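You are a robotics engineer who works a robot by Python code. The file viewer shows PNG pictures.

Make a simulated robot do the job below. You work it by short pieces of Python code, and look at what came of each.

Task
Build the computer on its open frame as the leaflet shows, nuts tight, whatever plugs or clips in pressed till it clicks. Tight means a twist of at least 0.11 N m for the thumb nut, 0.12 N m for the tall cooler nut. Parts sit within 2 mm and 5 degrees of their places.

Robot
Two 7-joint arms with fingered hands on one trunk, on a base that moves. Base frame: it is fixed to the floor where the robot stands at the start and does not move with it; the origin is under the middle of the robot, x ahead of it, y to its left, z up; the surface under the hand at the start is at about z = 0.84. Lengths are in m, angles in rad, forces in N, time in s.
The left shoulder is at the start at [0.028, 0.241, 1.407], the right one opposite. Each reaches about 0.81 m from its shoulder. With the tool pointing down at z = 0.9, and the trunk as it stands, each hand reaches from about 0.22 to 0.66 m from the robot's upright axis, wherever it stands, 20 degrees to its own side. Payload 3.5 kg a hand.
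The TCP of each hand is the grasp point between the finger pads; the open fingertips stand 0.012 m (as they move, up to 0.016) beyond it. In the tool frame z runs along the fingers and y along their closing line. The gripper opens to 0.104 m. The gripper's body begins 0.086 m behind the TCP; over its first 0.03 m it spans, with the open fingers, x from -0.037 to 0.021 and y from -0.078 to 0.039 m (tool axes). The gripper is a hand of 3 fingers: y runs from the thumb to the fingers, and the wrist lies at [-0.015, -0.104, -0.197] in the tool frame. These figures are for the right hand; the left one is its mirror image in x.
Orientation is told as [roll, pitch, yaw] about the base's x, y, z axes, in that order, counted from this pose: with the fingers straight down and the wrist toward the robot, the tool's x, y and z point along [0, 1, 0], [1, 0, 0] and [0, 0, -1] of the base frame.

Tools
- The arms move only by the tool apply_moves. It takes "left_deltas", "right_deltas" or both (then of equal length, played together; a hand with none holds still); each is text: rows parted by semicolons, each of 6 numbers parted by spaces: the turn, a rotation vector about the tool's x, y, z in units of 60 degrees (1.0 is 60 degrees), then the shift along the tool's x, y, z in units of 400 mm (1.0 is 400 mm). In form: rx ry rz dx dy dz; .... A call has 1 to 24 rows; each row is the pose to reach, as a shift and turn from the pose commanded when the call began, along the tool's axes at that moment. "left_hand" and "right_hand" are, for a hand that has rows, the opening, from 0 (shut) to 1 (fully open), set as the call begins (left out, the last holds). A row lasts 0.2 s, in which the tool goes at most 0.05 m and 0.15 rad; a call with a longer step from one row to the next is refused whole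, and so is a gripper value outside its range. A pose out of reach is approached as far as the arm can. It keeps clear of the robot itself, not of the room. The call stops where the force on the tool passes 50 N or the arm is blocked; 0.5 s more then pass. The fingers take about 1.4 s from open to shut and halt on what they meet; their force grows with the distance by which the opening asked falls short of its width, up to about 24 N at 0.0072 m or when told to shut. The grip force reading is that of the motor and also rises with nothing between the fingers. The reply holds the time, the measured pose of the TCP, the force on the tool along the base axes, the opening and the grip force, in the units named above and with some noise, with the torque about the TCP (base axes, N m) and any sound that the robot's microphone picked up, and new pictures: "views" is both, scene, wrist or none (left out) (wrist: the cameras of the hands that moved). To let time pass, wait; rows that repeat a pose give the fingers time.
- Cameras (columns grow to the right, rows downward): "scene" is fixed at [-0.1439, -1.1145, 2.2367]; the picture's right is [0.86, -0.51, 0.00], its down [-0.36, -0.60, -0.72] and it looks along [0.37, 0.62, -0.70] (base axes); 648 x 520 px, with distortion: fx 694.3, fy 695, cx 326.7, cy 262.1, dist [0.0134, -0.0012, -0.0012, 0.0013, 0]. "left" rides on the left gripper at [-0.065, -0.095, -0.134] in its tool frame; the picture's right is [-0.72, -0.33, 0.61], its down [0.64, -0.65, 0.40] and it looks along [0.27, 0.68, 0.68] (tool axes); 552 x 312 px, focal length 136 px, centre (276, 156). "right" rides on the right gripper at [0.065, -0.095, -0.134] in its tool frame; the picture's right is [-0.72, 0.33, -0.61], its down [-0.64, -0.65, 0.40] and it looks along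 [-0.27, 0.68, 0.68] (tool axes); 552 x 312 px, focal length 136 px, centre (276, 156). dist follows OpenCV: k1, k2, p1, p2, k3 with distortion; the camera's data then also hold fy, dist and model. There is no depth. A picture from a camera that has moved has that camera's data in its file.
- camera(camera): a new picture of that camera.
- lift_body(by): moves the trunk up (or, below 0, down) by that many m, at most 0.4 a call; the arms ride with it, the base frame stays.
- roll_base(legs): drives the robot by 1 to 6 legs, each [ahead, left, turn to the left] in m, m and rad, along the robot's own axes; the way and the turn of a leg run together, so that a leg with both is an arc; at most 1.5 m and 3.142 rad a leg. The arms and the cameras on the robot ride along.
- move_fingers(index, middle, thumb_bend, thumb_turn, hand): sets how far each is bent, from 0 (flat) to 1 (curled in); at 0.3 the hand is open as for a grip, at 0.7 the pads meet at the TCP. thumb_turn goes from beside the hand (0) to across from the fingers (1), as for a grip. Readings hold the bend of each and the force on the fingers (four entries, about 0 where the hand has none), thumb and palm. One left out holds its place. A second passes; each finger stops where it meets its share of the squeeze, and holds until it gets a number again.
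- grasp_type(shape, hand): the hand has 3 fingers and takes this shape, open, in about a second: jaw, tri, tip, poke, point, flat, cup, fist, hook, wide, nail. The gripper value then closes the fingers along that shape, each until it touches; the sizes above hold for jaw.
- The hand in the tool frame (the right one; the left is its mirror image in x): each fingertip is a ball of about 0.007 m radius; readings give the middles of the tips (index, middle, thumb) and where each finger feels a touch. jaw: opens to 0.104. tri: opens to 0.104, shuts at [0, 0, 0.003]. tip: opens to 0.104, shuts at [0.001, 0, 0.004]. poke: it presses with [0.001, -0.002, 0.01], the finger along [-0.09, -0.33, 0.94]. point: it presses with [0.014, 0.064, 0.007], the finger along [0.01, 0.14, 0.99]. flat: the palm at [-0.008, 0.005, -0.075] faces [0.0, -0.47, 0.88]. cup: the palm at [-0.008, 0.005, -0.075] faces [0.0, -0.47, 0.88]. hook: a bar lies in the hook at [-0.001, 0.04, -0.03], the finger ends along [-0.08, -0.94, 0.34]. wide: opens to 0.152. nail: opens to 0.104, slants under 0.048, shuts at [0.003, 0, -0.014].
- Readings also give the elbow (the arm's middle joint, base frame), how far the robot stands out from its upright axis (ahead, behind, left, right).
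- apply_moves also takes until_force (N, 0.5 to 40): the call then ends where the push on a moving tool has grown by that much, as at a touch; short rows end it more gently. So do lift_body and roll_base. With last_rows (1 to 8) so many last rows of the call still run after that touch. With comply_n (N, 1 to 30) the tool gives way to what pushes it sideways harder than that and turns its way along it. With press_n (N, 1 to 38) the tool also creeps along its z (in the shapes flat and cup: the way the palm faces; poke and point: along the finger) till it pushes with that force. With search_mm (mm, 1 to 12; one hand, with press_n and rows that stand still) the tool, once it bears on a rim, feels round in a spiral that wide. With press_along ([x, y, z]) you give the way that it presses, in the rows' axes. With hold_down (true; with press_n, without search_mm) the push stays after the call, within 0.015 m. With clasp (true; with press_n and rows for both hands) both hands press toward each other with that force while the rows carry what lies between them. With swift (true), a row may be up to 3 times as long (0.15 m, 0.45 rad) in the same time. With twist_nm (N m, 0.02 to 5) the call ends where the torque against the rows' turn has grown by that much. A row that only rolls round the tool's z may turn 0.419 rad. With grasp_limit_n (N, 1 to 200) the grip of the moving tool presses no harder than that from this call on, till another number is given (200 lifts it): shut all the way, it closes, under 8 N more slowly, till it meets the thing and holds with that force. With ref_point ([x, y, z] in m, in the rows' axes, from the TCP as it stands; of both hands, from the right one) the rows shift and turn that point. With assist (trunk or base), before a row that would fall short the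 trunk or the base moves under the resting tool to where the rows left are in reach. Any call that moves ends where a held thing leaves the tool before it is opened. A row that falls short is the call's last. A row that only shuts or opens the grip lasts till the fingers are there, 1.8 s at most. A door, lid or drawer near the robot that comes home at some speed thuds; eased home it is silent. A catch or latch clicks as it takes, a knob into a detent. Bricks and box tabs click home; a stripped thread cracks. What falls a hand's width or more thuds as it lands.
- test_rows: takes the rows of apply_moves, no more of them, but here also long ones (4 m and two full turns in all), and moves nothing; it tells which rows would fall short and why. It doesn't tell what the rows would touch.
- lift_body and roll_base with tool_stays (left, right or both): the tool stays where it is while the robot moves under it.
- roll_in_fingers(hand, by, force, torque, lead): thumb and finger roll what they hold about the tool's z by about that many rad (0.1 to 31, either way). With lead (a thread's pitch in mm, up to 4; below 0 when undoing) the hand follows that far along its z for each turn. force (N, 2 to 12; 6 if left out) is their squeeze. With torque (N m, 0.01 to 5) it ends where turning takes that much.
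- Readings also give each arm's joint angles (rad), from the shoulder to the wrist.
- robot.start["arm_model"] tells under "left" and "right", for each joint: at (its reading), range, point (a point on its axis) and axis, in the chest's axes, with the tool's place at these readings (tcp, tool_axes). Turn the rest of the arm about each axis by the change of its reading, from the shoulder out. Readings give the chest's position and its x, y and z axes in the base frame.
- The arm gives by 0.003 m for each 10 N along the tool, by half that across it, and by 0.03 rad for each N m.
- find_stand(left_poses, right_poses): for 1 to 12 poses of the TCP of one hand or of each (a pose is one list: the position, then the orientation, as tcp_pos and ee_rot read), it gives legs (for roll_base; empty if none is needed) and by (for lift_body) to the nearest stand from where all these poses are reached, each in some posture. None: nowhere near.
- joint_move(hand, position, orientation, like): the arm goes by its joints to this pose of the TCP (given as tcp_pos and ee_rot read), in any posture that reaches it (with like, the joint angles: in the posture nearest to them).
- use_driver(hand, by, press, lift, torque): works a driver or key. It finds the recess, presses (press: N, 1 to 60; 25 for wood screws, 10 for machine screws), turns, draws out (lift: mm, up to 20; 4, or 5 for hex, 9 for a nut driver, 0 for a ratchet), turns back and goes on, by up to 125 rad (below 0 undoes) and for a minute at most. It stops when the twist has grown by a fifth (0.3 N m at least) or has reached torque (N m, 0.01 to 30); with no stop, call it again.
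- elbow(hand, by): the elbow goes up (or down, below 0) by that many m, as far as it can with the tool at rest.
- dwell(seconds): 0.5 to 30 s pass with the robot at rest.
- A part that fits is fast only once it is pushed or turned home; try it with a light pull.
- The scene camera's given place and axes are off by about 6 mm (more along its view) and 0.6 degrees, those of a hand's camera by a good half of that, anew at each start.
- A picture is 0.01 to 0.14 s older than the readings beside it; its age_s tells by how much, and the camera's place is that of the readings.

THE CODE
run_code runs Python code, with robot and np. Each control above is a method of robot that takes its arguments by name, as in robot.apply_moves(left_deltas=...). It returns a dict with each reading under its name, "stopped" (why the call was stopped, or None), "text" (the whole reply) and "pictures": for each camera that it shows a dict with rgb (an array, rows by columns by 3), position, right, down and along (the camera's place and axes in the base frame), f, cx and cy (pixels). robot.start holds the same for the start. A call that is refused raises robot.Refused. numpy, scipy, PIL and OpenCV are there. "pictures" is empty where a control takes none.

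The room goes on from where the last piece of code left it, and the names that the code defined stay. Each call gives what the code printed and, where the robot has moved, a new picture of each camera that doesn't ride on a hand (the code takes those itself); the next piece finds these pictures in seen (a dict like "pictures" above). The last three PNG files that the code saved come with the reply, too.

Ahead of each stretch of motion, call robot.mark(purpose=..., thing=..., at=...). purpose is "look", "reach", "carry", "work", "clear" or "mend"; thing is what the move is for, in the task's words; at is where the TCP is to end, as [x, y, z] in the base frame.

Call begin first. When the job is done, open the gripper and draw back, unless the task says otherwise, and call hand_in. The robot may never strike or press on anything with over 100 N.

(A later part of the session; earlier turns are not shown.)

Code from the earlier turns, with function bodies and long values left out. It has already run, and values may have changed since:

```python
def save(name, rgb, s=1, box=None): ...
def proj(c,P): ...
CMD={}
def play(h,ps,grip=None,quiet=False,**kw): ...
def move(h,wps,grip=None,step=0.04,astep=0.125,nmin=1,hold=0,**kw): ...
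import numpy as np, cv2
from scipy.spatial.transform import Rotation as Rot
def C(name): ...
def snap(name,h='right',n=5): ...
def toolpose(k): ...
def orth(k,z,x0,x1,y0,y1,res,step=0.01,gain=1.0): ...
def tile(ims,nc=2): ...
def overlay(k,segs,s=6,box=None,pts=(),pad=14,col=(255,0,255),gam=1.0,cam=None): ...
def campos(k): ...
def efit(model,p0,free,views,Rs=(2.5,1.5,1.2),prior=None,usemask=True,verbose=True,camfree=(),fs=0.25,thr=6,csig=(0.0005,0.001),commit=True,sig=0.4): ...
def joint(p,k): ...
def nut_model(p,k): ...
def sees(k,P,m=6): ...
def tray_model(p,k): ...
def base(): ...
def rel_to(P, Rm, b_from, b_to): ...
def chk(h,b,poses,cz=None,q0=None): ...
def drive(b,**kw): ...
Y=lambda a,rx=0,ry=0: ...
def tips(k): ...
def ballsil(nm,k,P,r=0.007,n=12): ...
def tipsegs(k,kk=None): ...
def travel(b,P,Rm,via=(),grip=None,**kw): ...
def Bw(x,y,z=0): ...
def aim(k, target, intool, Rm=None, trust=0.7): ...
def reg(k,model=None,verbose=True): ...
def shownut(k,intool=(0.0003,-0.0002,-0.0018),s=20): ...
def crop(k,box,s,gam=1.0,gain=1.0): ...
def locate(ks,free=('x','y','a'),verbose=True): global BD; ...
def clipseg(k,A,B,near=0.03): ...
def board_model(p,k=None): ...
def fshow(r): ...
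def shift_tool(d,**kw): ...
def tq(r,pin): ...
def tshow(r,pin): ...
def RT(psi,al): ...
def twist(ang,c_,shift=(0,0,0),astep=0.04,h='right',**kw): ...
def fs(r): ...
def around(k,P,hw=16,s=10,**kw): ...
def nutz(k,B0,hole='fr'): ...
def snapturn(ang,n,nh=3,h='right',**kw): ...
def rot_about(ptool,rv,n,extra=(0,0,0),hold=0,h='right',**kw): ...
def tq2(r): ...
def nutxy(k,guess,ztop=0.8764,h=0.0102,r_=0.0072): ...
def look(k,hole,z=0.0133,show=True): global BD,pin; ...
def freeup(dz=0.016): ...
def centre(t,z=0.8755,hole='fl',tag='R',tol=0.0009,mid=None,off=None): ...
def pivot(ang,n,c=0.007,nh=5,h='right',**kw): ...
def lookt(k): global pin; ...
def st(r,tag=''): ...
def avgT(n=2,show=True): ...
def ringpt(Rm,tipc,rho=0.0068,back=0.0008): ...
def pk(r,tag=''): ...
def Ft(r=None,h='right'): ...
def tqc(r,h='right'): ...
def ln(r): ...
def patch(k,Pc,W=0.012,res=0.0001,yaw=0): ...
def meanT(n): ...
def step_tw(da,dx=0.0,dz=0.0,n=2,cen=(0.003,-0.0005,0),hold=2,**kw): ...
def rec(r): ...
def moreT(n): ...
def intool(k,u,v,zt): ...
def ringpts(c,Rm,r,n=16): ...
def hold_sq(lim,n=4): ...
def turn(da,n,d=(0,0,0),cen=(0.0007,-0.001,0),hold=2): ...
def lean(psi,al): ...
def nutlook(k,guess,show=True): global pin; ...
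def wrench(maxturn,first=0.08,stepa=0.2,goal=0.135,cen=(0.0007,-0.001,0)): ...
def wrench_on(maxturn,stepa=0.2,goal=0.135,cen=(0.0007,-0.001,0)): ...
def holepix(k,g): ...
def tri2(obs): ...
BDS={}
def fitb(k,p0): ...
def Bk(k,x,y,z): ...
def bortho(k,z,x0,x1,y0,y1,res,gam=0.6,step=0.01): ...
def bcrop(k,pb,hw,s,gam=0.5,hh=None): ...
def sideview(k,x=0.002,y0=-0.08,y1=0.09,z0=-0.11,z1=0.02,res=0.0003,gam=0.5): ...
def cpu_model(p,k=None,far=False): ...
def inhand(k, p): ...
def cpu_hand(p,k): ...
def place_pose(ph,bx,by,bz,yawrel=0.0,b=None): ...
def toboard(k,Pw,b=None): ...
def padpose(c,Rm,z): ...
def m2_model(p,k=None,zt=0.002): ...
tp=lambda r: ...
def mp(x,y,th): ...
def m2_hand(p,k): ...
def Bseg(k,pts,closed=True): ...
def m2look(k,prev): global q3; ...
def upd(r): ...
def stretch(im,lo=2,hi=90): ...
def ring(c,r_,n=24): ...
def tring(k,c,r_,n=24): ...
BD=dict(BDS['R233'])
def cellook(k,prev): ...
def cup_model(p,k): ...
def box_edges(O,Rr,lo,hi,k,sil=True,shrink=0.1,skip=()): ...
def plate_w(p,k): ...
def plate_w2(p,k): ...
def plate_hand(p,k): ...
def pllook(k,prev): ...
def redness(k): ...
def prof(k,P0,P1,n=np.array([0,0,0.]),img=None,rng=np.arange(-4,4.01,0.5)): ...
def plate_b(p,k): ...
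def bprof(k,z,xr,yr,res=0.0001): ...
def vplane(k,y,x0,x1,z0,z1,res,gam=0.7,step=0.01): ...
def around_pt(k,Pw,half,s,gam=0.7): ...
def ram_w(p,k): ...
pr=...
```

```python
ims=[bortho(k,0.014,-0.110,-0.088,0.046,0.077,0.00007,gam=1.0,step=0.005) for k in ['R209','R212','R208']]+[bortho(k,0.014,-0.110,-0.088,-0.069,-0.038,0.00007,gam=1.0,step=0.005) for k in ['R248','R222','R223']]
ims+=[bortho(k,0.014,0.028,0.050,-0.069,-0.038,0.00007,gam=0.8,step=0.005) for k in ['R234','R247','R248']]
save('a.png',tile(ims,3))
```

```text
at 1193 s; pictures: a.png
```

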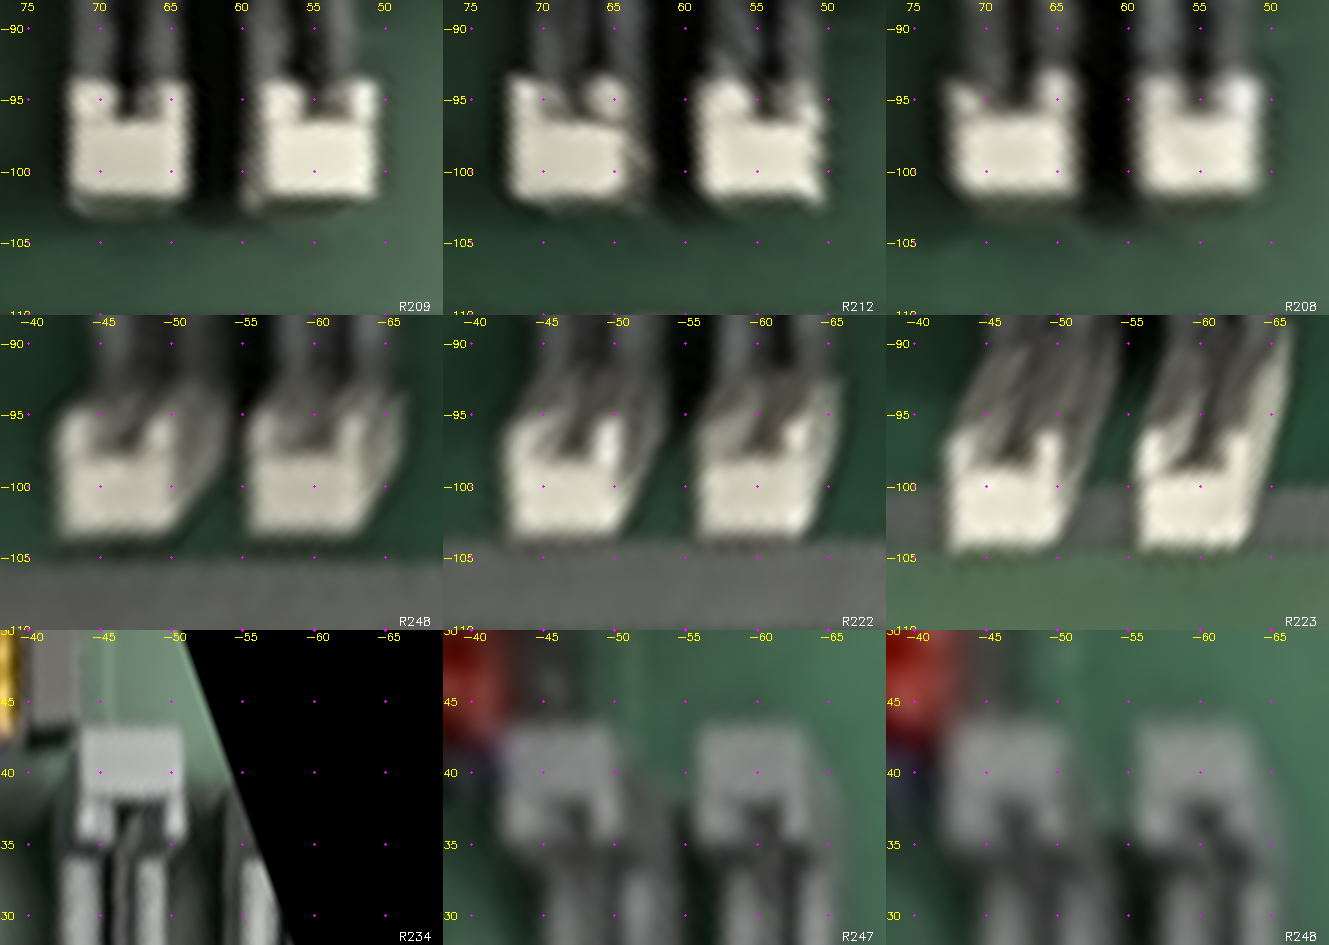

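```python
RAMX=-0.0297; SLOTY=[-0.0601,-0.0471,0.055,0.068]
q_=np.array([0.9,0.4,-0.58,1.0,1.2,-1.35,-1.04])
for b in [(0.06,0.25,0.1),(0.06,0.2,0.15)]:
    print(b); chk('right',b,[((0.641,0.061,0.881),Y(1.55)),((0.641,-0.059,0.881),Y(1.55))],q0=q_)
for b in [(0.04,0.60,0.2),(0.04,0.66,0.2)]:
    print(b); chk('right',b,[((0.571,0.539,0.9),Y(1.59)),((0.568,0.667,0.9),Y(1.59))],q0=q_)
for b in [(0.06,0.45,-0.4),(0.06,0.5,-0.7),(0.06,0.35,-0.5),(0.06,0.55,-0.6)]:
    print(b); chk('right',b,[((0.60,0.021,0.95),Y(-0.5)),((0.641,0.021,0.95),Y(-1.0)),((0.641,0.021,0.95),Y(-1.59)),((0.641,0.021,0.881),Y(-1.59))],q0=np.array([0.4,0.3,-0.5,1.8,0,-1.5,0.8]))
```

```text
(0.06, 0.25, 0.1)
   [0.641 0.061 0.881] err 0.0 [ 1.1   0.27 -0.55  0.31  1.28 -1.38 -1.7 ] marg 0.27 elb [ 0.39 -0.03  1.16]
   [ 0.641 -0.059  0.881] err 0.0153 [ 1.13  0.44 -0.52  0.2   1.31 -1.43 -1.92] marg 0.16 elb [ 0.38 -0.07  1.18]
(0.06, 0.2, 0.15)
   [0.641 0.061 0.881] err 0.0 [ 0.95  0.33 -0.56  0.65  1.28 -1.36 -1.46] marg 0.61 elb [ 0.38 -0.08  1.13]
   [ 0.641 -0.059  0.881] err 0.0 [ 1.11  0.42 -0.52  0.21  1.32 -1.44 -1.85] marg 0.17 elb [ 0.4  -0.1   1.18]
(0.04, 0.6, 0.2)
   [0.571 0.539 0.9  ] err 0.0 [ 0.76  0.42 -0.6   1.2   1.24 -1.36 -1.08] marg 0.65 elb [0.34 0.31 1.09]
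   [0.568 0.667 0.9  ] err 0.0 [ 0.88  0.12 -0.71  0.96  1.11 -1.25 -0.98] marg 0.52 elb [0.36 0.4  1.1 ]
(0.04, 0.66, 0.2)
   [0.571 0.539 0.9  ] err 0.0 [ 0.71  0.53 -0.54  1.22  1.31 -1.4  -1.16] marg 0.61 elb [0.33 0.33 1.09]
   [0.568 0.667 0.9  ] err 0.0 [ 0.81  0.27 -0.66  1.12  1.16 -1.31 -1.01] marg 0.67 elb [0.35 0.41 1.09]
(0.06, 0.45, -0.4)
   [0.6   0.021 0.95 ] err 0.0 [ 0.97  0.1  -0.48  0.87  0.19 -1.14  0.43] marg 0.5 elb [0.23 0.1  1.13]
   [0.641 0.021 0.95 ] err 0.0175 [ 1.27 -0.14 -0.54  0.2  -0.09 -0.98  1.05] marg 0.16 elb [0.28 0.16 1.21]
   [0.641 0.021 0.95 ] err 0.0513 [ 1.27 -0.19 -0.49  0.2  -0.25 -1.23  1.61] marg 0.16 elb [0.28 0.17 1.21]
   [0.641 0.021 0.881] err 0.0655 [ 1.16 -0.18 -0.46  0.2  -0.33 -1.1   1.67] marg 0.16 elb [0.27 0.17 1.18]
(0.06, 0.5, -0.7)
   [0.6   0.021 0.95 ] err 0.0425 [ 1.24 -0.27 -0.33  0.2   0.09 -0.66  0.21] marg 0.14 elb [0.2  0.18 1.21]
   [0.641 0.021 0.95 ] err 0.0815 [ 1.23 -0.34 -0.41  0.2  -0.27 -0.74  0.97] marg 0.06 elb [0.21 0.21 1.21]
   [0.641 0.021 0.95 ] err 0.11 [ 1.24 -0.38 -0.41  0.2  -0.41 -0.98  1.54] marg 0.02 elb [0.21 0.22 1.21]
   [0.641 0.021 0.881] err 0.1254 [ 1.13 -0.36 -0.43  0.2  -0.46 -0.88  1.61] marg 0.04 elb [0.2  0.22 1.18]
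(0.06, 0.35, -0.5)
   [0.6   0.021 0.95 ] err 0.0 [ 0.97 -0.15 -0.59  0.84  0.05 -1.18  0.59] marg 0.25 elb [0.22 0.06 1.13]
   [0.641 0.021 0.95 ] err 0.0256 [ 1.24 -0.39 -0.57  0.2  -0.19 -1.03  1.2 ] marg 0.01 elb [0.26 0.11 1.21]
   [0.641 0.021 0.95 ] err 0.0618 [ 1.27 -0.4  -0.88  0.2   0.07 -1.28  1.76] marg 0.0 elb [0.26 0.12 1.22]
   [0.641 0.021 0.881] err 0.0756 [ 1.15 -0.38 -0.83  0.2  -0.05 -1.16  1.81] marg 0.02 elb [0.26 0.12 1.18]
(0.06, 0.55, -0.6)
   [0.6   0.021 0.95 ] err 0.04 [ 1.25 -0.11 -0.29  0.2   0.17 -0.66  0.11] marg 0.16 elb [0.21 0.2  1.21]
   [0.641 0.021 0.95 ] err 0.076 [ 1.25 -0.18 -0.38  0.2  -0.22 -0.72  0.91] marg 0.16 elb [0.22 0.23 1.21]
   [0.641 0.021 0.95 ] err 0.1033 [ 1.25 -0.23 -0.39  0.2  -0.38 -0.97  1.5 ] marg 0.16 elb [0.23 0.24 1.21]
   [0.641 0.021 0.881] err 0.1188 [ 1.15 -0.22 -0.38  0.2  -0.44 -0.86  1.56] marg 0.16 elb [0.22 0.24 1.18]
at 1193 s; pictures: none, as the robot has not moved
```

```python
def ram_c(i): return np.array([pr['x'],pr['y'],pr['zt']])+Rot.from_euler('z',pr['a']).as_matrix()@np.array([0,(1.5-i)*0.04,0])
bR=np.array([0.06,0.2,0.15]); Rp=Y(pr['a']+np.pi/2)
c=ram_c(0); robot.mark(purpose='reach',thing='memory stick',at=c.tolist())
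r=travel(bR,c+np.array([-0.02,0.02,0.06]),Rp,grip=0.17,step=0.04)
r=move('right',[(c+np.array([0,0,0.022]),Rp)],step=0.02); fs(r)
def ram_one(p,k):
    Rr=Rot.from_euler('z',p['a']).as_matrix(); O=np.array([p['x'],p['y'],0]); out={}
    e=box_edges(O,Rr,(-0.064,-0.0034,0.854),(0.064,0.0034,p['zt']),k,shrink=0.04,sil=False)
    for n,s in e.items():
        if n[0]=='x' and n[2]=='0': continue
        if n[0]=='y' and n[2]=='0': continue
        c_=clipseg(k,*s)
        if c_ is not None: out[n]=c_
    return out
snap('R249')
p1=dict(x=c[0],y=c[1],a=pr['a'],zt=pr['zt'])
save('a.png',overlay('R249',ram_w(pr,'R249'),s=5,box=(100,90,330,312),gam=0.7))
```

```text
base [0.0608, 0.201, 0.159] stop None
    right P [0.6256 0.0808 0.9426] rpy [ 0.002 -0.003  1.561] F [0.4, -0.3, 0.3] T [-0.01, 0.03, 0.01] w 0.0202 gf 0.1 [0.0, 0.1, 0.0, 0.0, 0.0, 0.1]
t 1198.1 stop: None | P [0.6418 0.0613 0.9015] rpy [-0.005  0.     1.551] F [1.0, -0.5, -0.5] T [-0.02, 0.01, -0.03] w 0.0202 gf 0.2 [0.1, 0.0, 0.1, 0.0, 0.0, 0.0]
    right joints allow a turn about the tool's z of : [3.316, -0.349]
   tips [[1.7, 16.2, 3.1], [-9.1, -4.0, -46.8], [1.2, -16.8, 3.0]] T [-0.02, 0.01, -0.03] touch []
at 1198 s; pictures: scene, a.png
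```

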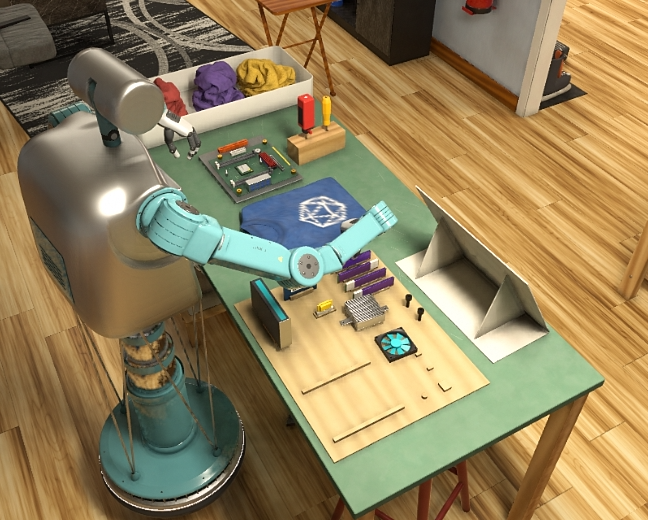

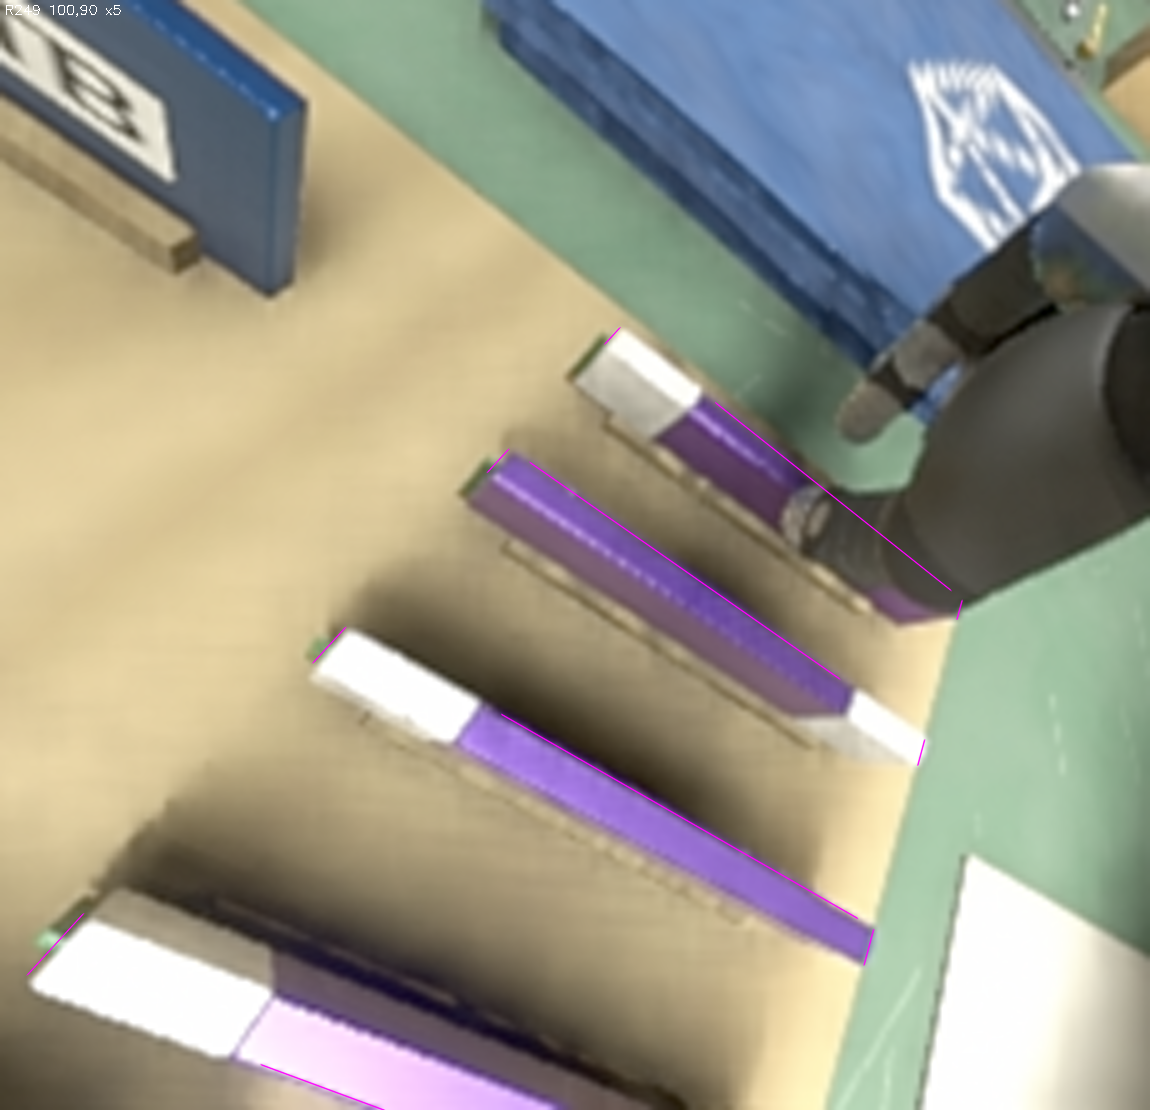

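```python
def ram_hand(p,k,top=False):
    # stick frame: origin top centre; x along tool x, y along tool y, z down (tool z)
    P,Rm=toolpose(k); Rr=Rm@Rot.from_euler('xyz',[p['tx'],p['ty'],p['a']]).as_matrix(); O=P+Rm@np.array([p['x'],p['y'],p['z']]); W=lambda *v:O+Rr@np.array(v); t=0.0034
    return {'tf':(W(0.012,t,0),W(0.035,t,0)),'tw':(W(0.039,t,0),W(0.062,t,0)),'tn':(W(0.039,-t,0),W(0.062,-t,0)),'bn':(W(0.012,-t,0.0268),W(0.035,-t,0.0268)),'bw':(W(0.039,-t,0.0268),W(0.062,-t,0.0268)),
            'te':(W(0.064,-0.003,0),W(0.064,0.003,0)),'wp':(W(0.0365,-t,0.002),W(0.0365,-t,0.025)),'wt':(W(0.0365,-0.003,0),W(0.0365,0.003,0)),'pe':(W(0.0665,0.0,0.005),W(0.0665,0.0,0.032)),
            'pb':(W(0.02,0,0.034),W(0.064,0,0.034)),'b2':(W(-0.062,-t,0.0268),W(-0.035,-t,0.0268))}
P,Rm=CMD['right']; Pm_,Rm_=toolpose('R249'); e=Rm_.T@(c-Pm_); print(e)
P1=P+Rm@np.array([e[0]-0.0005,e[1]+0.0003,0]); P1[2]=0.8785
r=move('right',[(P1,Rm)],step=0.008,until_force=5); fs(r)
r=play('right',[CMD['right']]*4,grip=0.0,grasp_limit_n=12); fs(r)
snap('R250'); Pm_,Rm_=toolpose('R250'); e=Rm_.T@(c-Pm_); print(e)
rh=dict(x=e[0],y=e[1],z=e[2],a=0.0,tx=0.0,ty=0.0)
robot.mark(purpose='carry',thing='memory stick',at=Bw(RAMX,SLOTY[0],0.035).tolist())
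r=move('right',[(CMD['right'][0]+np.array([0,0,0.018]),Rm)],step=0.006); fs(r)
snap('R251')
save('a.png',tile([overlay(k,ram_hand(rh,k),s=7,box=(195,125,305,235),gam=0.7) for k in ['R250','R251']]))
```

```text
[ 0.0003 -0.0003  0.0209]
t 1200.1 stop: None | P [0.6421 0.061  0.876 ] rpy [-0.004 -0.001  1.55 ] F [0.3, 0.0, 0.2] T [0.0, -0.02, -0.01] w 0.0202 gf 0.0 [0.0, 0.0, 0.1, 0.0, 0.1, 0.0]
    right joints allow a turn about the tool's z of : [3.316, -0.175]
   tips [[1.7, 16.2, 3.1], [-9.1, -4.0, -46.8], [1.2, -16.8, 3.0]] T [0.0, -0.02, -0.01] touch []
t 1202.0 stop: None | P [0.6418 0.0609 0.876 ] rpy [-0.004  0.001  1.55 ] F [1.7, -1.0, 0.5] T [0.01, -0.05, -0.01] w 0.0059 gf 11.9 [8.8, 0.0, 0.1, 0.1, 9.8, 0.0]
    left_mean force : [-0.03, -0.2, 0.03]
    right_mean force : [0.27, -0.42, 0.22]
    right_touch : [[0.0005, 0.0034, 0.0034], None, [0.0, -0.0033, 0.0034]]
    right joints allow a turn about the tool's z of : [3.316, -0.175]
   tips [[1.8, 9.0, 3.1], [-8.4, -3.6, -53.2], [-0.2, -7.8, 2.4]] T [0.01, -0.05, -0.01] touch [[0.5, 3.4, 3.4], None, [0.0, -3.3, 3.4]]
[ 0.0001 -0.0003 -0.0038]
t 1203.1 stop: None | P [0.6411 0.0611 0.8957] rpy [-0.005  0.003  1.552] F [-0.8, -0.5, 0.5] T [-0.02, 0.02, 0.0] w 0.006 gf 12.4 [9.8, 0.0, 0.1, 0.0, 9.8, 0.0]
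    right_touch : [[0.0011, 0.0039, 0.0029], None, [0.0007, -0.0027, 0.0029]]
    right joints allow a turn about the tool's z of : [3.316, -0.349]
   tips [[1.8, 9.0, 3.1], [-7.9, -1.9, -59.0], [1.7, -8.7, 3.7]] T [-0.02, 0.02, 0.0] touch [[1.1, 3.9, 2.9], None, [0.7, -2.7, 2.9]]
at 1203 s; pictures: scene, a.png
```

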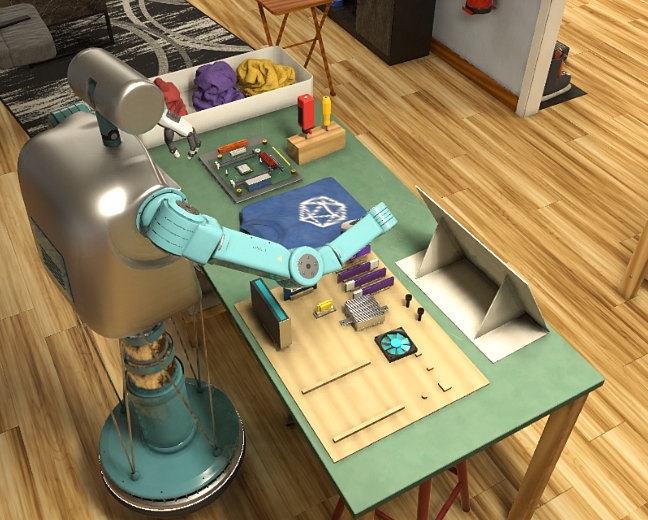

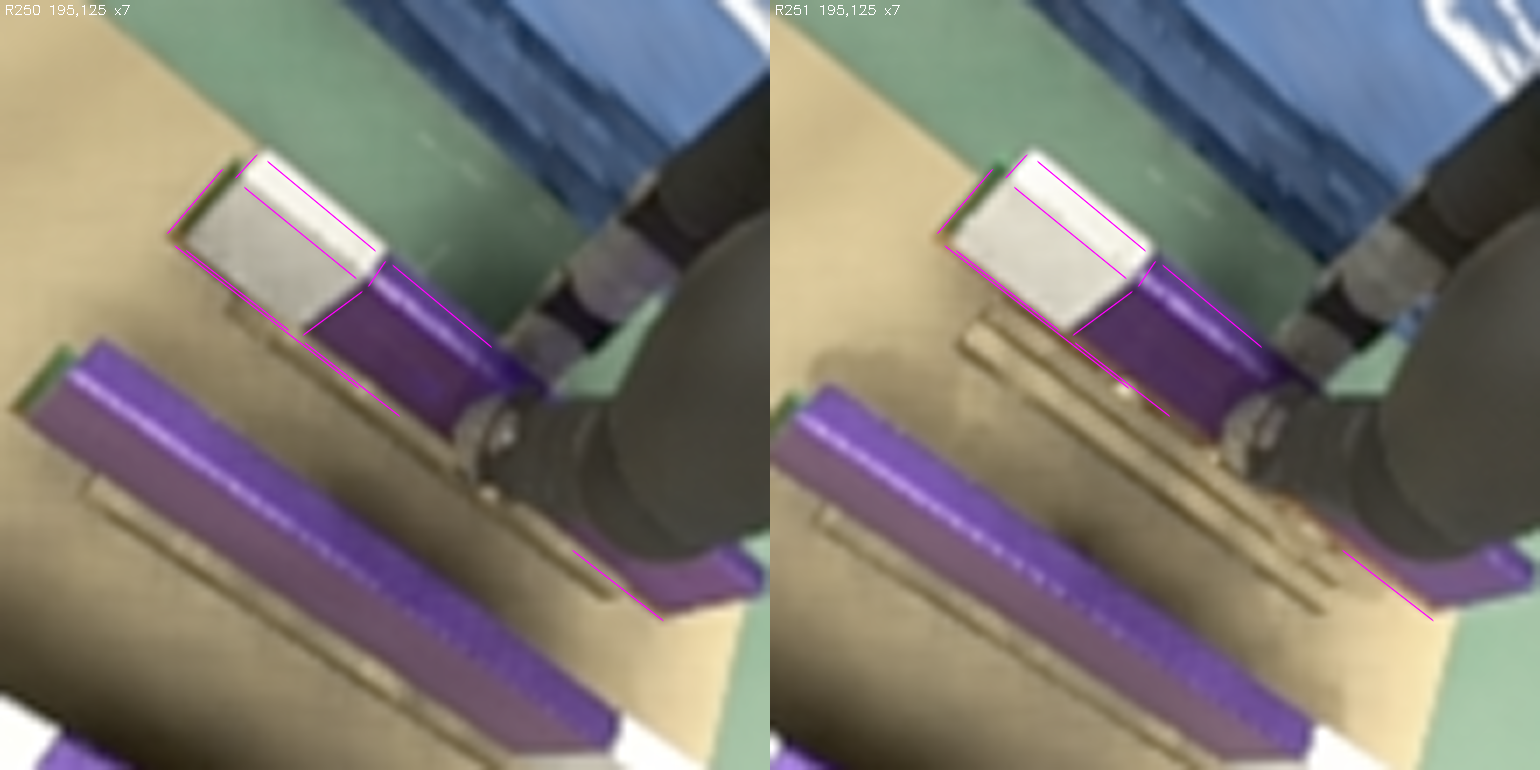

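```python
def ram_hand(p,k):
    P,Rm=toolpose(k); Rr=Rm@Rot.from_euler('xyz',[p['tx'],p['ty'],p['a']]).as_matrix(); O=P+Rm@np.array([p['x'],p['y'],p['z']]); W=lambda *v:O+Rr@np.array(v); t=0.0035; hb=0.0268; s=p.get('s',1)
    d={'tf':(W(0.012,t-0.0003,0.0003),W(0.035,t-0.0003,0.0003)),'tw':(W(0.039,t-0.0003,0.0003),W(0.062,t-0.0003,0.0003)),'bw':(W(0.039,-t,hb),W(0.062,-t,hb)),'bn':(W(0.012,-t,hb),W(0.035,-t,hb)),
       'te':(W(0.064,-0.003,0),W(0.064,0.003,0)),'se':(W(0.064,-t,0.004),W(0.064,-t,0.025)),'b2':(W(-0.062,-t,hb),W(-0.04,-t,hb)),'fe':(W(-0.064,-t,0.003),W(-0.064,-t,0.025)),'t2':(W(-0.062,t-0.0003,0.0003),W(-0.054,t-0.0003,0.0003))}
    if s==1: d.update({'wp':(W(0.0365,-t,0.002),W(0.0365,-t,0.025)),'wt':(W(0.0365,-0.003,0),W(0.0365,0.003,0))})
    return d
def ram_fit(k,p,y0=0.0004,z0=None,verbose=True):
    return efit(ram_hand,p,['x','y','z','a','tx','ty'],[k],Rs=(2,1.5,1.2),usemask=False,verbose=verbose,prior={'y':(y0,0.0004),'z':(p['z'] if z0 is None else z0,0.0007),'tx':(0,0.03)})
def ram_ends(k,p):
    P,Rm=toolpose(k); Rr=Rm@Rot.from_euler('xyz',[p['tx'],p['ty'],p['a']]).as_matrix(); O=P+Rm@np.array([p['x'],p['y'],p['z']])
    return np.array([O+Rr@np.array([s*0.0665,0,0.034]) for s in (1,-1)]),O,Rr
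rh=ram_fit('R251',dict(rh,y=0.0004),z0=-0.004,verbose=2)
def ram_target(p,slot,zb,b=None,flip=False):
    b=b or BD; Rs=Y(b['a']+(np.pi/2 if not flip else -np.pi/2)); Rh=Rot.from_euler('xyz',[p['tx'],p['ty'],p['a']]).as_matrix(); Rm=Rs@Rh.T
    W=np.array([b['x'],b['y'],b['z']])+Rot.from_euler('z',b['a']).as_matrix()@np.array([RAMX,SLOTY[slot],zb+0.034])
    return W-Rm@np.array([p['x'],p['y'],p['z']]),Rm
bS=np.array([0.04,0.60,0.2])
Pt,Rt=ram_target(rh,0,0.05)
r=travel(bS,Pt+[0,0.01,0.004],Rt,via=[(CMD['right'][0]+np.array([-0.005,0.005,0.03]),CMD['right'][1])],step=0.03); fs(r)
snap('R252'); b=fitb('R252',{}); print({n:round(float(b[n]),4) for n in 'xyza'})
rh=ram_fit('R252',rh,z0=-0.004,verbose=2)
save('a.png',overlay('R252',{**board_model(b,'R252'),**ram_hand(rh,'R252')},s=5,box=(100,90,340,300),gam=0.7))
```

```text
n 63 med px 0.146 x=-0.0001(0.2) y=0.0008(0.3) z=-0.0051(0.4) a=-0.0394(4.2) tx=0.0353(8.8) ty=0.0590(7.5)
[('R251', 'tf', 9, 0.27), ('R251', 'tw', 10, 0.04), ('R251', 'bw', 9, -0.05), ('R251', 'bn', 8, 0.52), ('R251', 'te', 2, -0.19), ('R251', 'se', 5, -0.22), ('R251', 'b2', 6, -0.02), ('R251', 'fe', 5, 0.0), ('R251', 't2', 2, 0.55), ('R251', 'wp', 5, 0.84), ('R251', 'wt', 2, -0.01)]
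base [0.0412, 0.601, 0.202] stop None
    right P [0.5694 0.5542 0.944 ] rpy [-0.056 -0.036  1.553] F [-0.4, -0.1, -1.7] T [-0.01, 0.0, -0.04] w 0.006 gf 11.9 [9.8, 0.1, 0.0, 0.0, 9.8, 0.0]
   tips [[1.8, 9.0, 3.1], [-7.9, -1.9, -59.0], [1.7, -8.7, 3.7]] T [-0.01, 0.0, -0.04] touch [[0.9, 4.0, 3.5], None, [0.9, -3.1, 3.0]]
{'x': 0.5997, 'y': 0.599, 'z': 0.8632, 'a': 0.0201}
n 62 med px 0.123 x=-0.0004(0.2) y=0.0009(0.3) z=-0.0055(0.4) a=-0.0471(4.7) tx=0.0320(7.9) ty=0.0535(8.0)
[('R252', 'tf', 9, 0.16), ('R252', 'tw', 10, 0.09), ('R252', 'bw', 9, -0.1), ('R252', 'bn', 8, -0.02), ('R252', 'te', 2, -0.31), ('R252', 'se', 5, -0.07), ('R252', 'b2', 6, 0.2), ('R252', 'fe', 4, -0.01), ('R252', 't2', 2, -0.08), ('R252', 'wp', 5, -0.14), ('R252', 'wt', 2, -0.95)]
at 1207 s; pictures: scene, a.png
```

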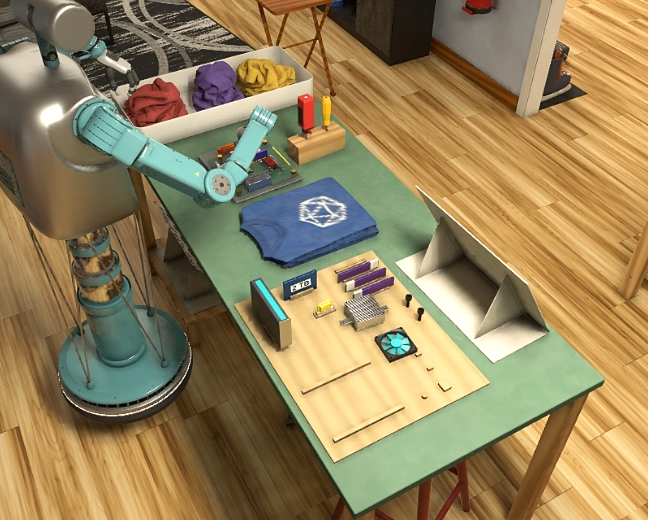

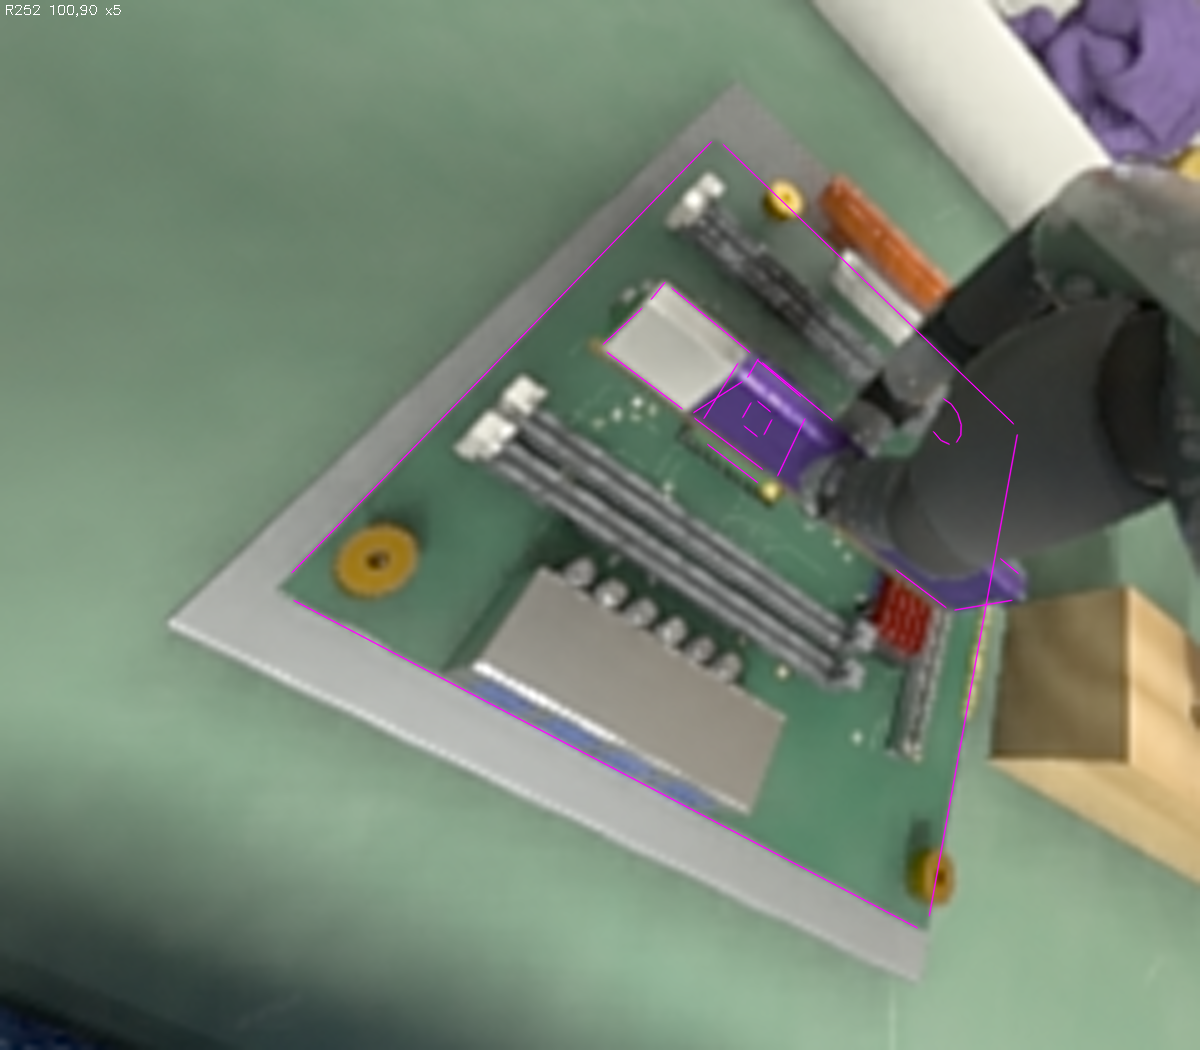

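```python
def ram_hand(p,k):
    P,Rm=toolpose(k); Rr=Rm@Rot.from_euler('xyz',[p['tx'],p['ty'],p['a']]).as_matrix(); O=P+Rm@np.array([p['x'],p['y'],p['z']]); W=lambda *v:O+Rr@np.array(v); t=0.0035
    g=lambda n:p.get(n,RG[n]); hb=g('hb'); L=g('L'); tw=g('tw'); hw=g('hw'); Lw=g('Lw'); xw=g('xw'); zw=g('zw'); s=p.get('s',1)
    d={'tf':(W(0.012,t-0.0003,g('z0')),W(0.033,t-0.0003,g('z0'))),'tw':(W(0.039,tw-0.0003,zw),W(0.062,tw-0.0003,zw)),'bw':(W(0.039,-tw,hw),W(0.062,-tw,hw)),'bn':(W(0.012,-t,hb),W(0.033,-t,hb)),
       'te':(W(Lw,-0.003,0),W(Lw,0.003,0)),'se':(W(Lw,-tw,0.004),W(Lw,-tw,0.025)),'b2':(W(-0.062,-t,hb),W(-0.04,-t,hb)),'fe':(W(-L,-t,0.003),W(-L,-t,0.025)),'t2':(W(-0.062,t-0.0003,g('z0')),W(-0.054,t-0.0003,g('z0'))),
       'wp':(W(xw,-tw,0.002),W(xw,-tw,0.025)),'wt':(W(xw,-0.003,0),W(xw,0.003,0))}
    return d
RG=dict(hb=0.0268,L=0.064,tw=0.0036,hw=0.0268,Lw=0.064,xw=0.0365,zw=0.0,z0=0.0003)
P,Rm=toolpose('R250'); c=ram_c(0); e=Rm.T@(c-P); Rs=Rm.T@Y(pr['a']+np.pi/2); eu=Rot.from_matrix(Rs).as_euler('xyz'); print(e,eu)
r0=dict(x=e[0],y=e[1],z=e[2],tx=eu[0],ty=eu[1],a=eu[2])
for k in ['R250','R251','R252']:
    q=efit(ram_hand,dict(r0),['x','y','a'],[k],Rs=(2,1.5,1.2),usemask=False,verbose=2)
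save('a.png',tile([overlay(k,ram_hand(r0,k),s=8,box=(212,138,310,220),gam=0.7) for k in ['R250','R251','R252']]+[crop('R252',(212,138,310,220),8,0.7)]))
```

```text
[ 0.0001 -0.0003 -0.0038] [-0.0017  0.0035 -0.0011]
n 58 med px 0.211 x=-0.0002(0.2) y=0.0018(0.1) a=-0.0049(3.0)
[('R250', 'tf', 8, 0.28), ('R250', 'tw', 9, 0.13), ('R250', 'bw', 9, -0.47), ('R250', 'bn', 7, -0.25), ('R250', 'te', 2, 0.12), ('R250', 'se', 4, -0.04), ('R250', 'b2', 5, -0.22), ('R250', 'fe', 5, 0.2), ('R250', 't2', 2, -0.15), ('R250', 'wp', 5, 0.98), ('R250', 'wt', 2, 0.53)]
n 57 med px 0.192 x=0.0001(0.2) y=0.0012(0.1) a=0.0044(2.7)
[('R251', 'tf', 8, 0.52), ('R251', 'tw', 9, -0.01), ('R251', 'bw', 9, -0.88), ('R251', 'bn', 5, -0.06), ('R251', 'te', 2, 0.14), ('R251', 'se', 4, 0.05), ('R251', 'b2', 6, -0.04), ('R251', 'fe', 5, -0.1), ('R251', 't2', 2, 0.95), ('R251', 'wp', 5, 0.92), ('R251', 'wt', 2, 0.77)]
n 59 med px 0.245 x=-0.0002(0.1) y=0.0003(0.1) a=0.0163(3.1)
[('R252', 'tf', 8, 0.83), ('R252', 'tw', 9, 0.15), ('R252', 'bw', 9, -0.79), ('R252', 'bn', 7, -0.12), ('R252', 'te', 2, 0.04), ('R252', 'se', 4, 0.02), ('R252', 'b2', 6, 0.03), ('R252', 'fe', 5, 0.96), ('R252', 't2', 2, -0.5), ('R252', 'wp', 5, 1.06), ('R252', 'wt', 2, -0.05)]
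at 1207 s; pictures: a.png
```

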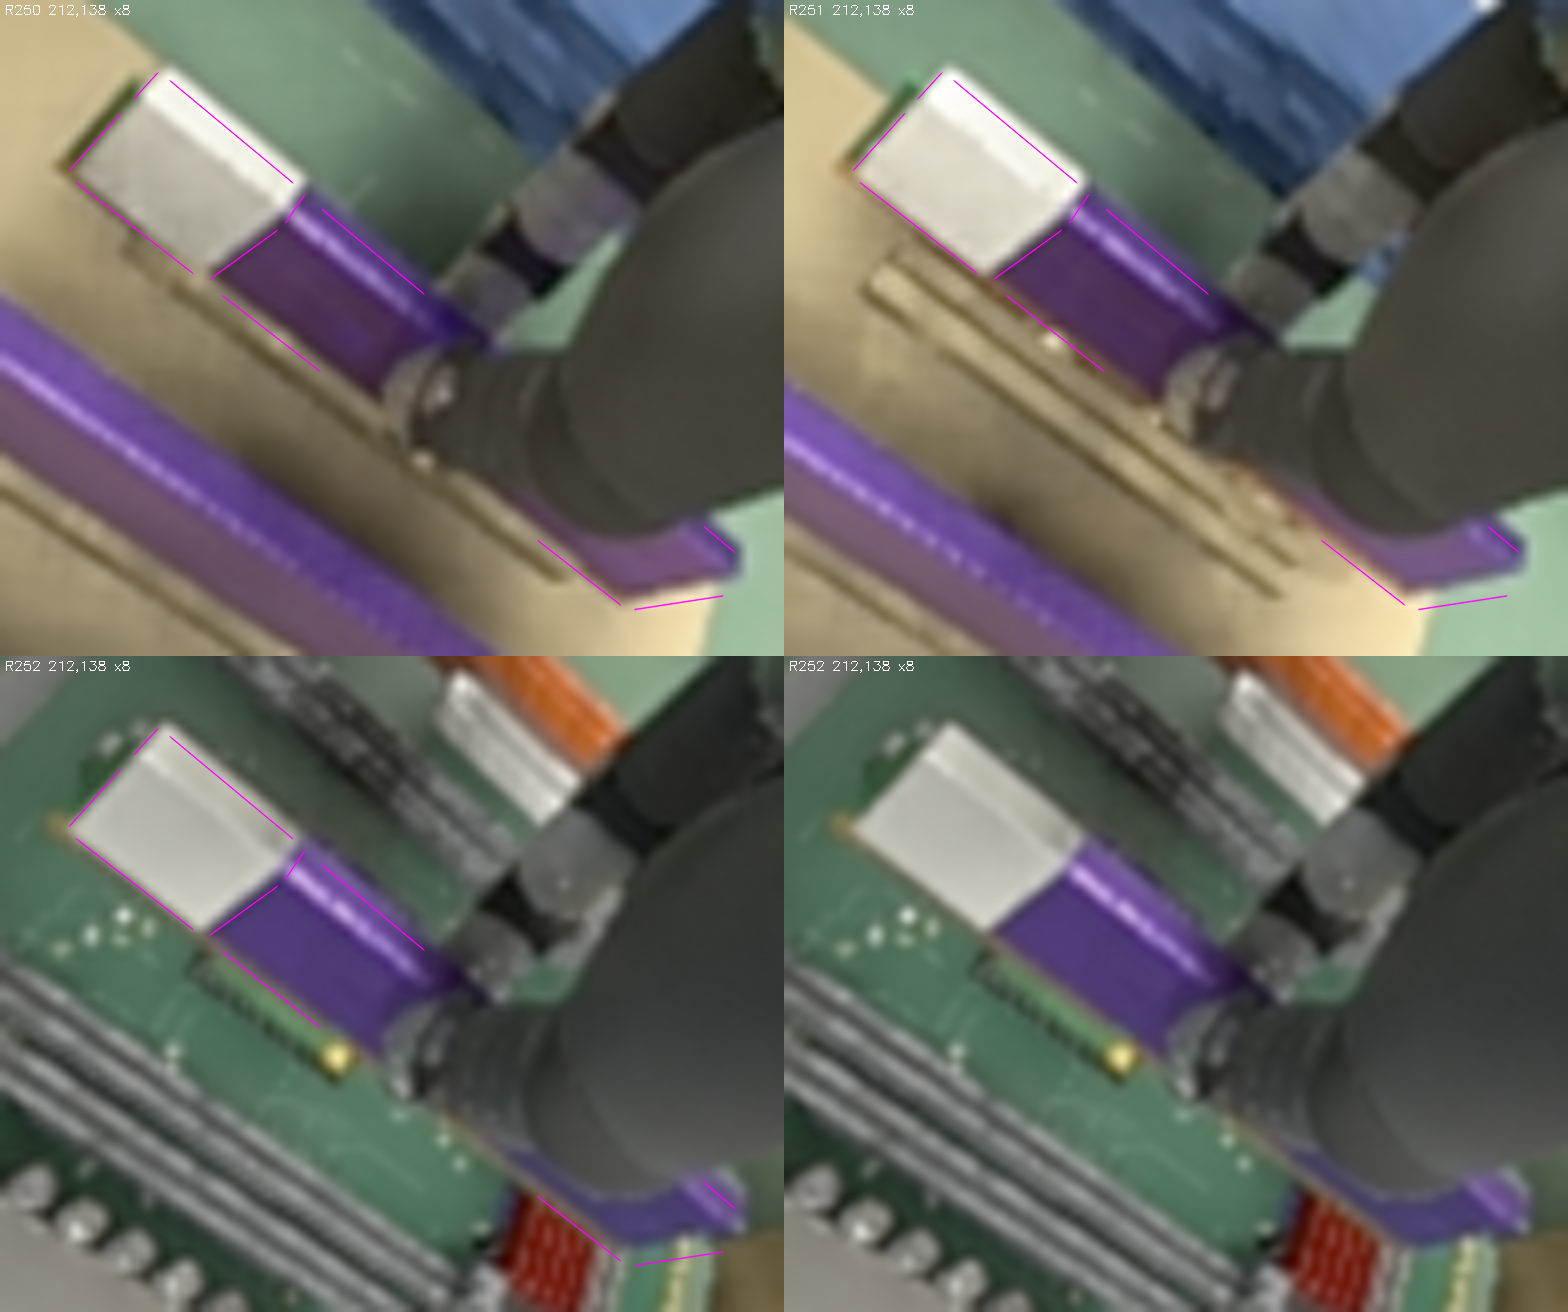

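```python
BD.update({k:BDS['R252'][k] for k in 'xya'})
rh=dict(x=-0.0001,y=0.0007,z=-0.0048,a=0.006,tx=0.0,ty=0.0)
Pt,Rt=ram_target(rh,0,0.020)
r=move('right',[(Pt+[0,0,0.012],Rt),(Pt,Rt)],step=0.01,astep=0.04); fs(r)
def Bp(k,p): b=BDS[k]; return np.array([b['x'],b['y'],b['z']])+Rot.from_euler('z',b['a']).as_matrix()@np.array(p)
def ramlook(k,prev,slot,p):
    snap(k); b=fitb(k,BDS[prev]); print({n:round(float(b[n]),4) for n in 'xyza'})
    E,O,Rr=ram_ends(k,p); Eb=np.array([toboard(k,e) for e in E]); print('ends (mm) err',((Eb-[[RAMX-0.0665*np.sign(Eb[1,0]-Eb[0,0]),SLOTY[slot],0],[RAMX+0.0665*np.sign(Eb[1,0]-Eb[0,0]),SLOTY[slot],0]])*1e3).round(1).tolist())
    ims=[]
    for e,eb in zip(E,Eb):
        sx=np.sign(eb[0]-RAMX); x0=RAMX+sx*0.0672; x1=RAMX+sx*0.0725; y=SLOTY[slot]
        sg=Bseg(k,[(x0,y-0.0037,0.0167),(x0,y+0.0037,0.0167),(x1,y+0.0037,0.0167),(x1,y-0.0037,0.0167)])
        u=proj(C(k),np.array([e]))[0]; box=(int(u[0]-16),int(u[1]-16),int(u[0]+16),int(u[1]+16))
        ims+=[overlay(k,sg,s=18,box=box,gam=0.6,pts=[e]),crop(k,box,18,0.6)]
    save('a.png',tile(ims)); return Eb
Eb=ramlook('R253','R252',0,rh)
```

```text
t 1208.7 stop: None | P [0.5718 0.5379 0.9113] rpy [ 0.001 -0.005  1.598] F [0.0, 0.0, -0.7] T [0.03, -0.01, -0.01] w 0.006 gf 12.2 [10.0, 0.0, 0.0, 0.1, 9.8, 0.1]
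    right_touch : [[0.0011, 0.0041, 0.0033], None, [0.0011, -0.0034, 0.0028]]
    right joints allow a turn about the tool's z of : [3.142, -1.047]
   tips [[1.8, 9.0, 3.1], [-7.9, -1.9, -59.0], [1.7, -8.7, 3.7]] T [0.03, -0.01, -0.01] touch [[1.1, 4.1, 3.3], None, [1.1, -3.4, 2.8]]
{'x': 0.5996, 'y': 0.5994, 'z': 0.8632, 'a': 0.0195}
ends (mm) err [[0.9, 0.6, 19.5], [0.9, 0.7, 19.3]]
at 1209 s; pictures: scene, a.png
```

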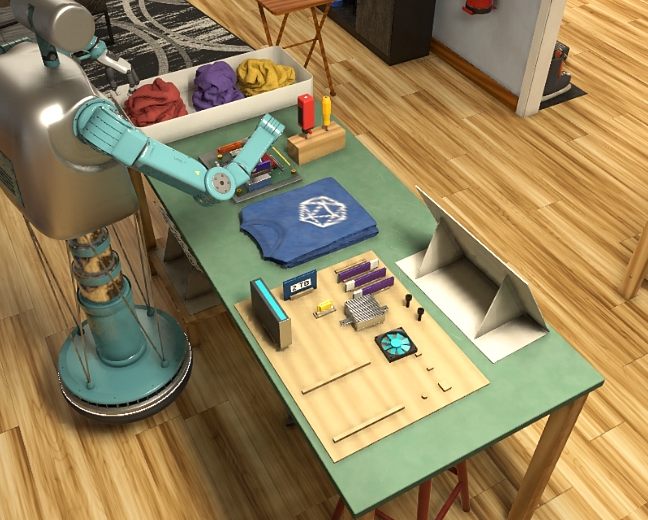

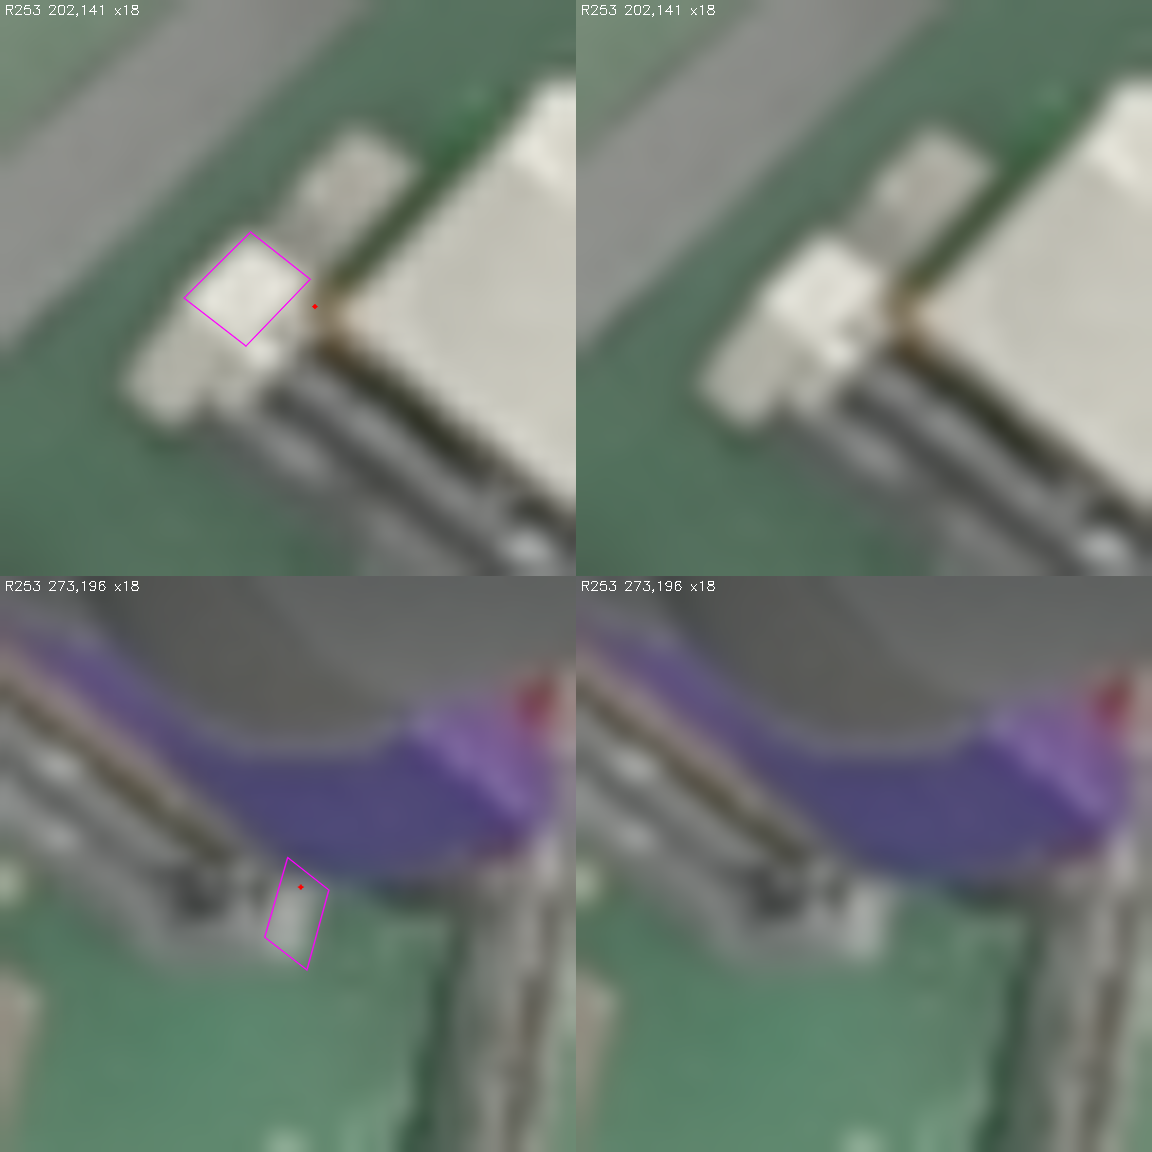

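```python
P,Rm=CMD['right']
P1=P+np.array([-0.0008,-0.0006,-0.001]); P2=P1+np.array([0,0,-0.021])
r=move('right',[(P1,Rm),(P2,Rm)],step=0.002,until_force=3); fs(r)
Eb=ramlook('R254','R253',0,rh)
save('b.png',tile([overlay(k,ram_hand(r0,k),s=7,box=(205,135,310,222),gam=0.7) for k in ['R253','R254']]))
```

```text
t 1210.9 stop: stopped in row 8 (right hand): the force on the tool changed by as much as was asked; the commanded pose now lies on the row's line, as far along as the tool got | P [0.5714 0.5379 0.9019] rpy [ 0.001 -0.005  1.598] F [-0.4, 0.6, 0.1] T [0.01, 0.01, 0.02] w 0.006 gf 11.8 [10.0, 0.1, 0.0, 0.0, 10.0, 0.1]
    right_touch : [[0.0003, 0.0041, 0.0027], None, [0.001, -0.0018, 0.0035]]
    right joints allow a turn about the tool's z of : [3.84, -1.047]
    stopped in row 8 (right hand) : the force on the tool changed by as much as was asked; the commanded pose now lies on the row's line, as far along as the tool got
   tips [[1.8, 9.0, 3.1], [-7.9, -1.9, -59.0], [1.7, -8.7, 3.7]] T [0.01, 0.01, 0.02] touch [[0.3, 4.1, 2.7], None, [1.0, -1.8, 3.5]]
{'x': 0.5994, 'y': 0.6002, 'z': 0.8632, 'a': 0.0204}
ends (mm) err [[0.1, -0.4, 9.9], [0.1, -0.4, 9.8]]
at 1211 s; pictures: scene, a.png, b.png
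```

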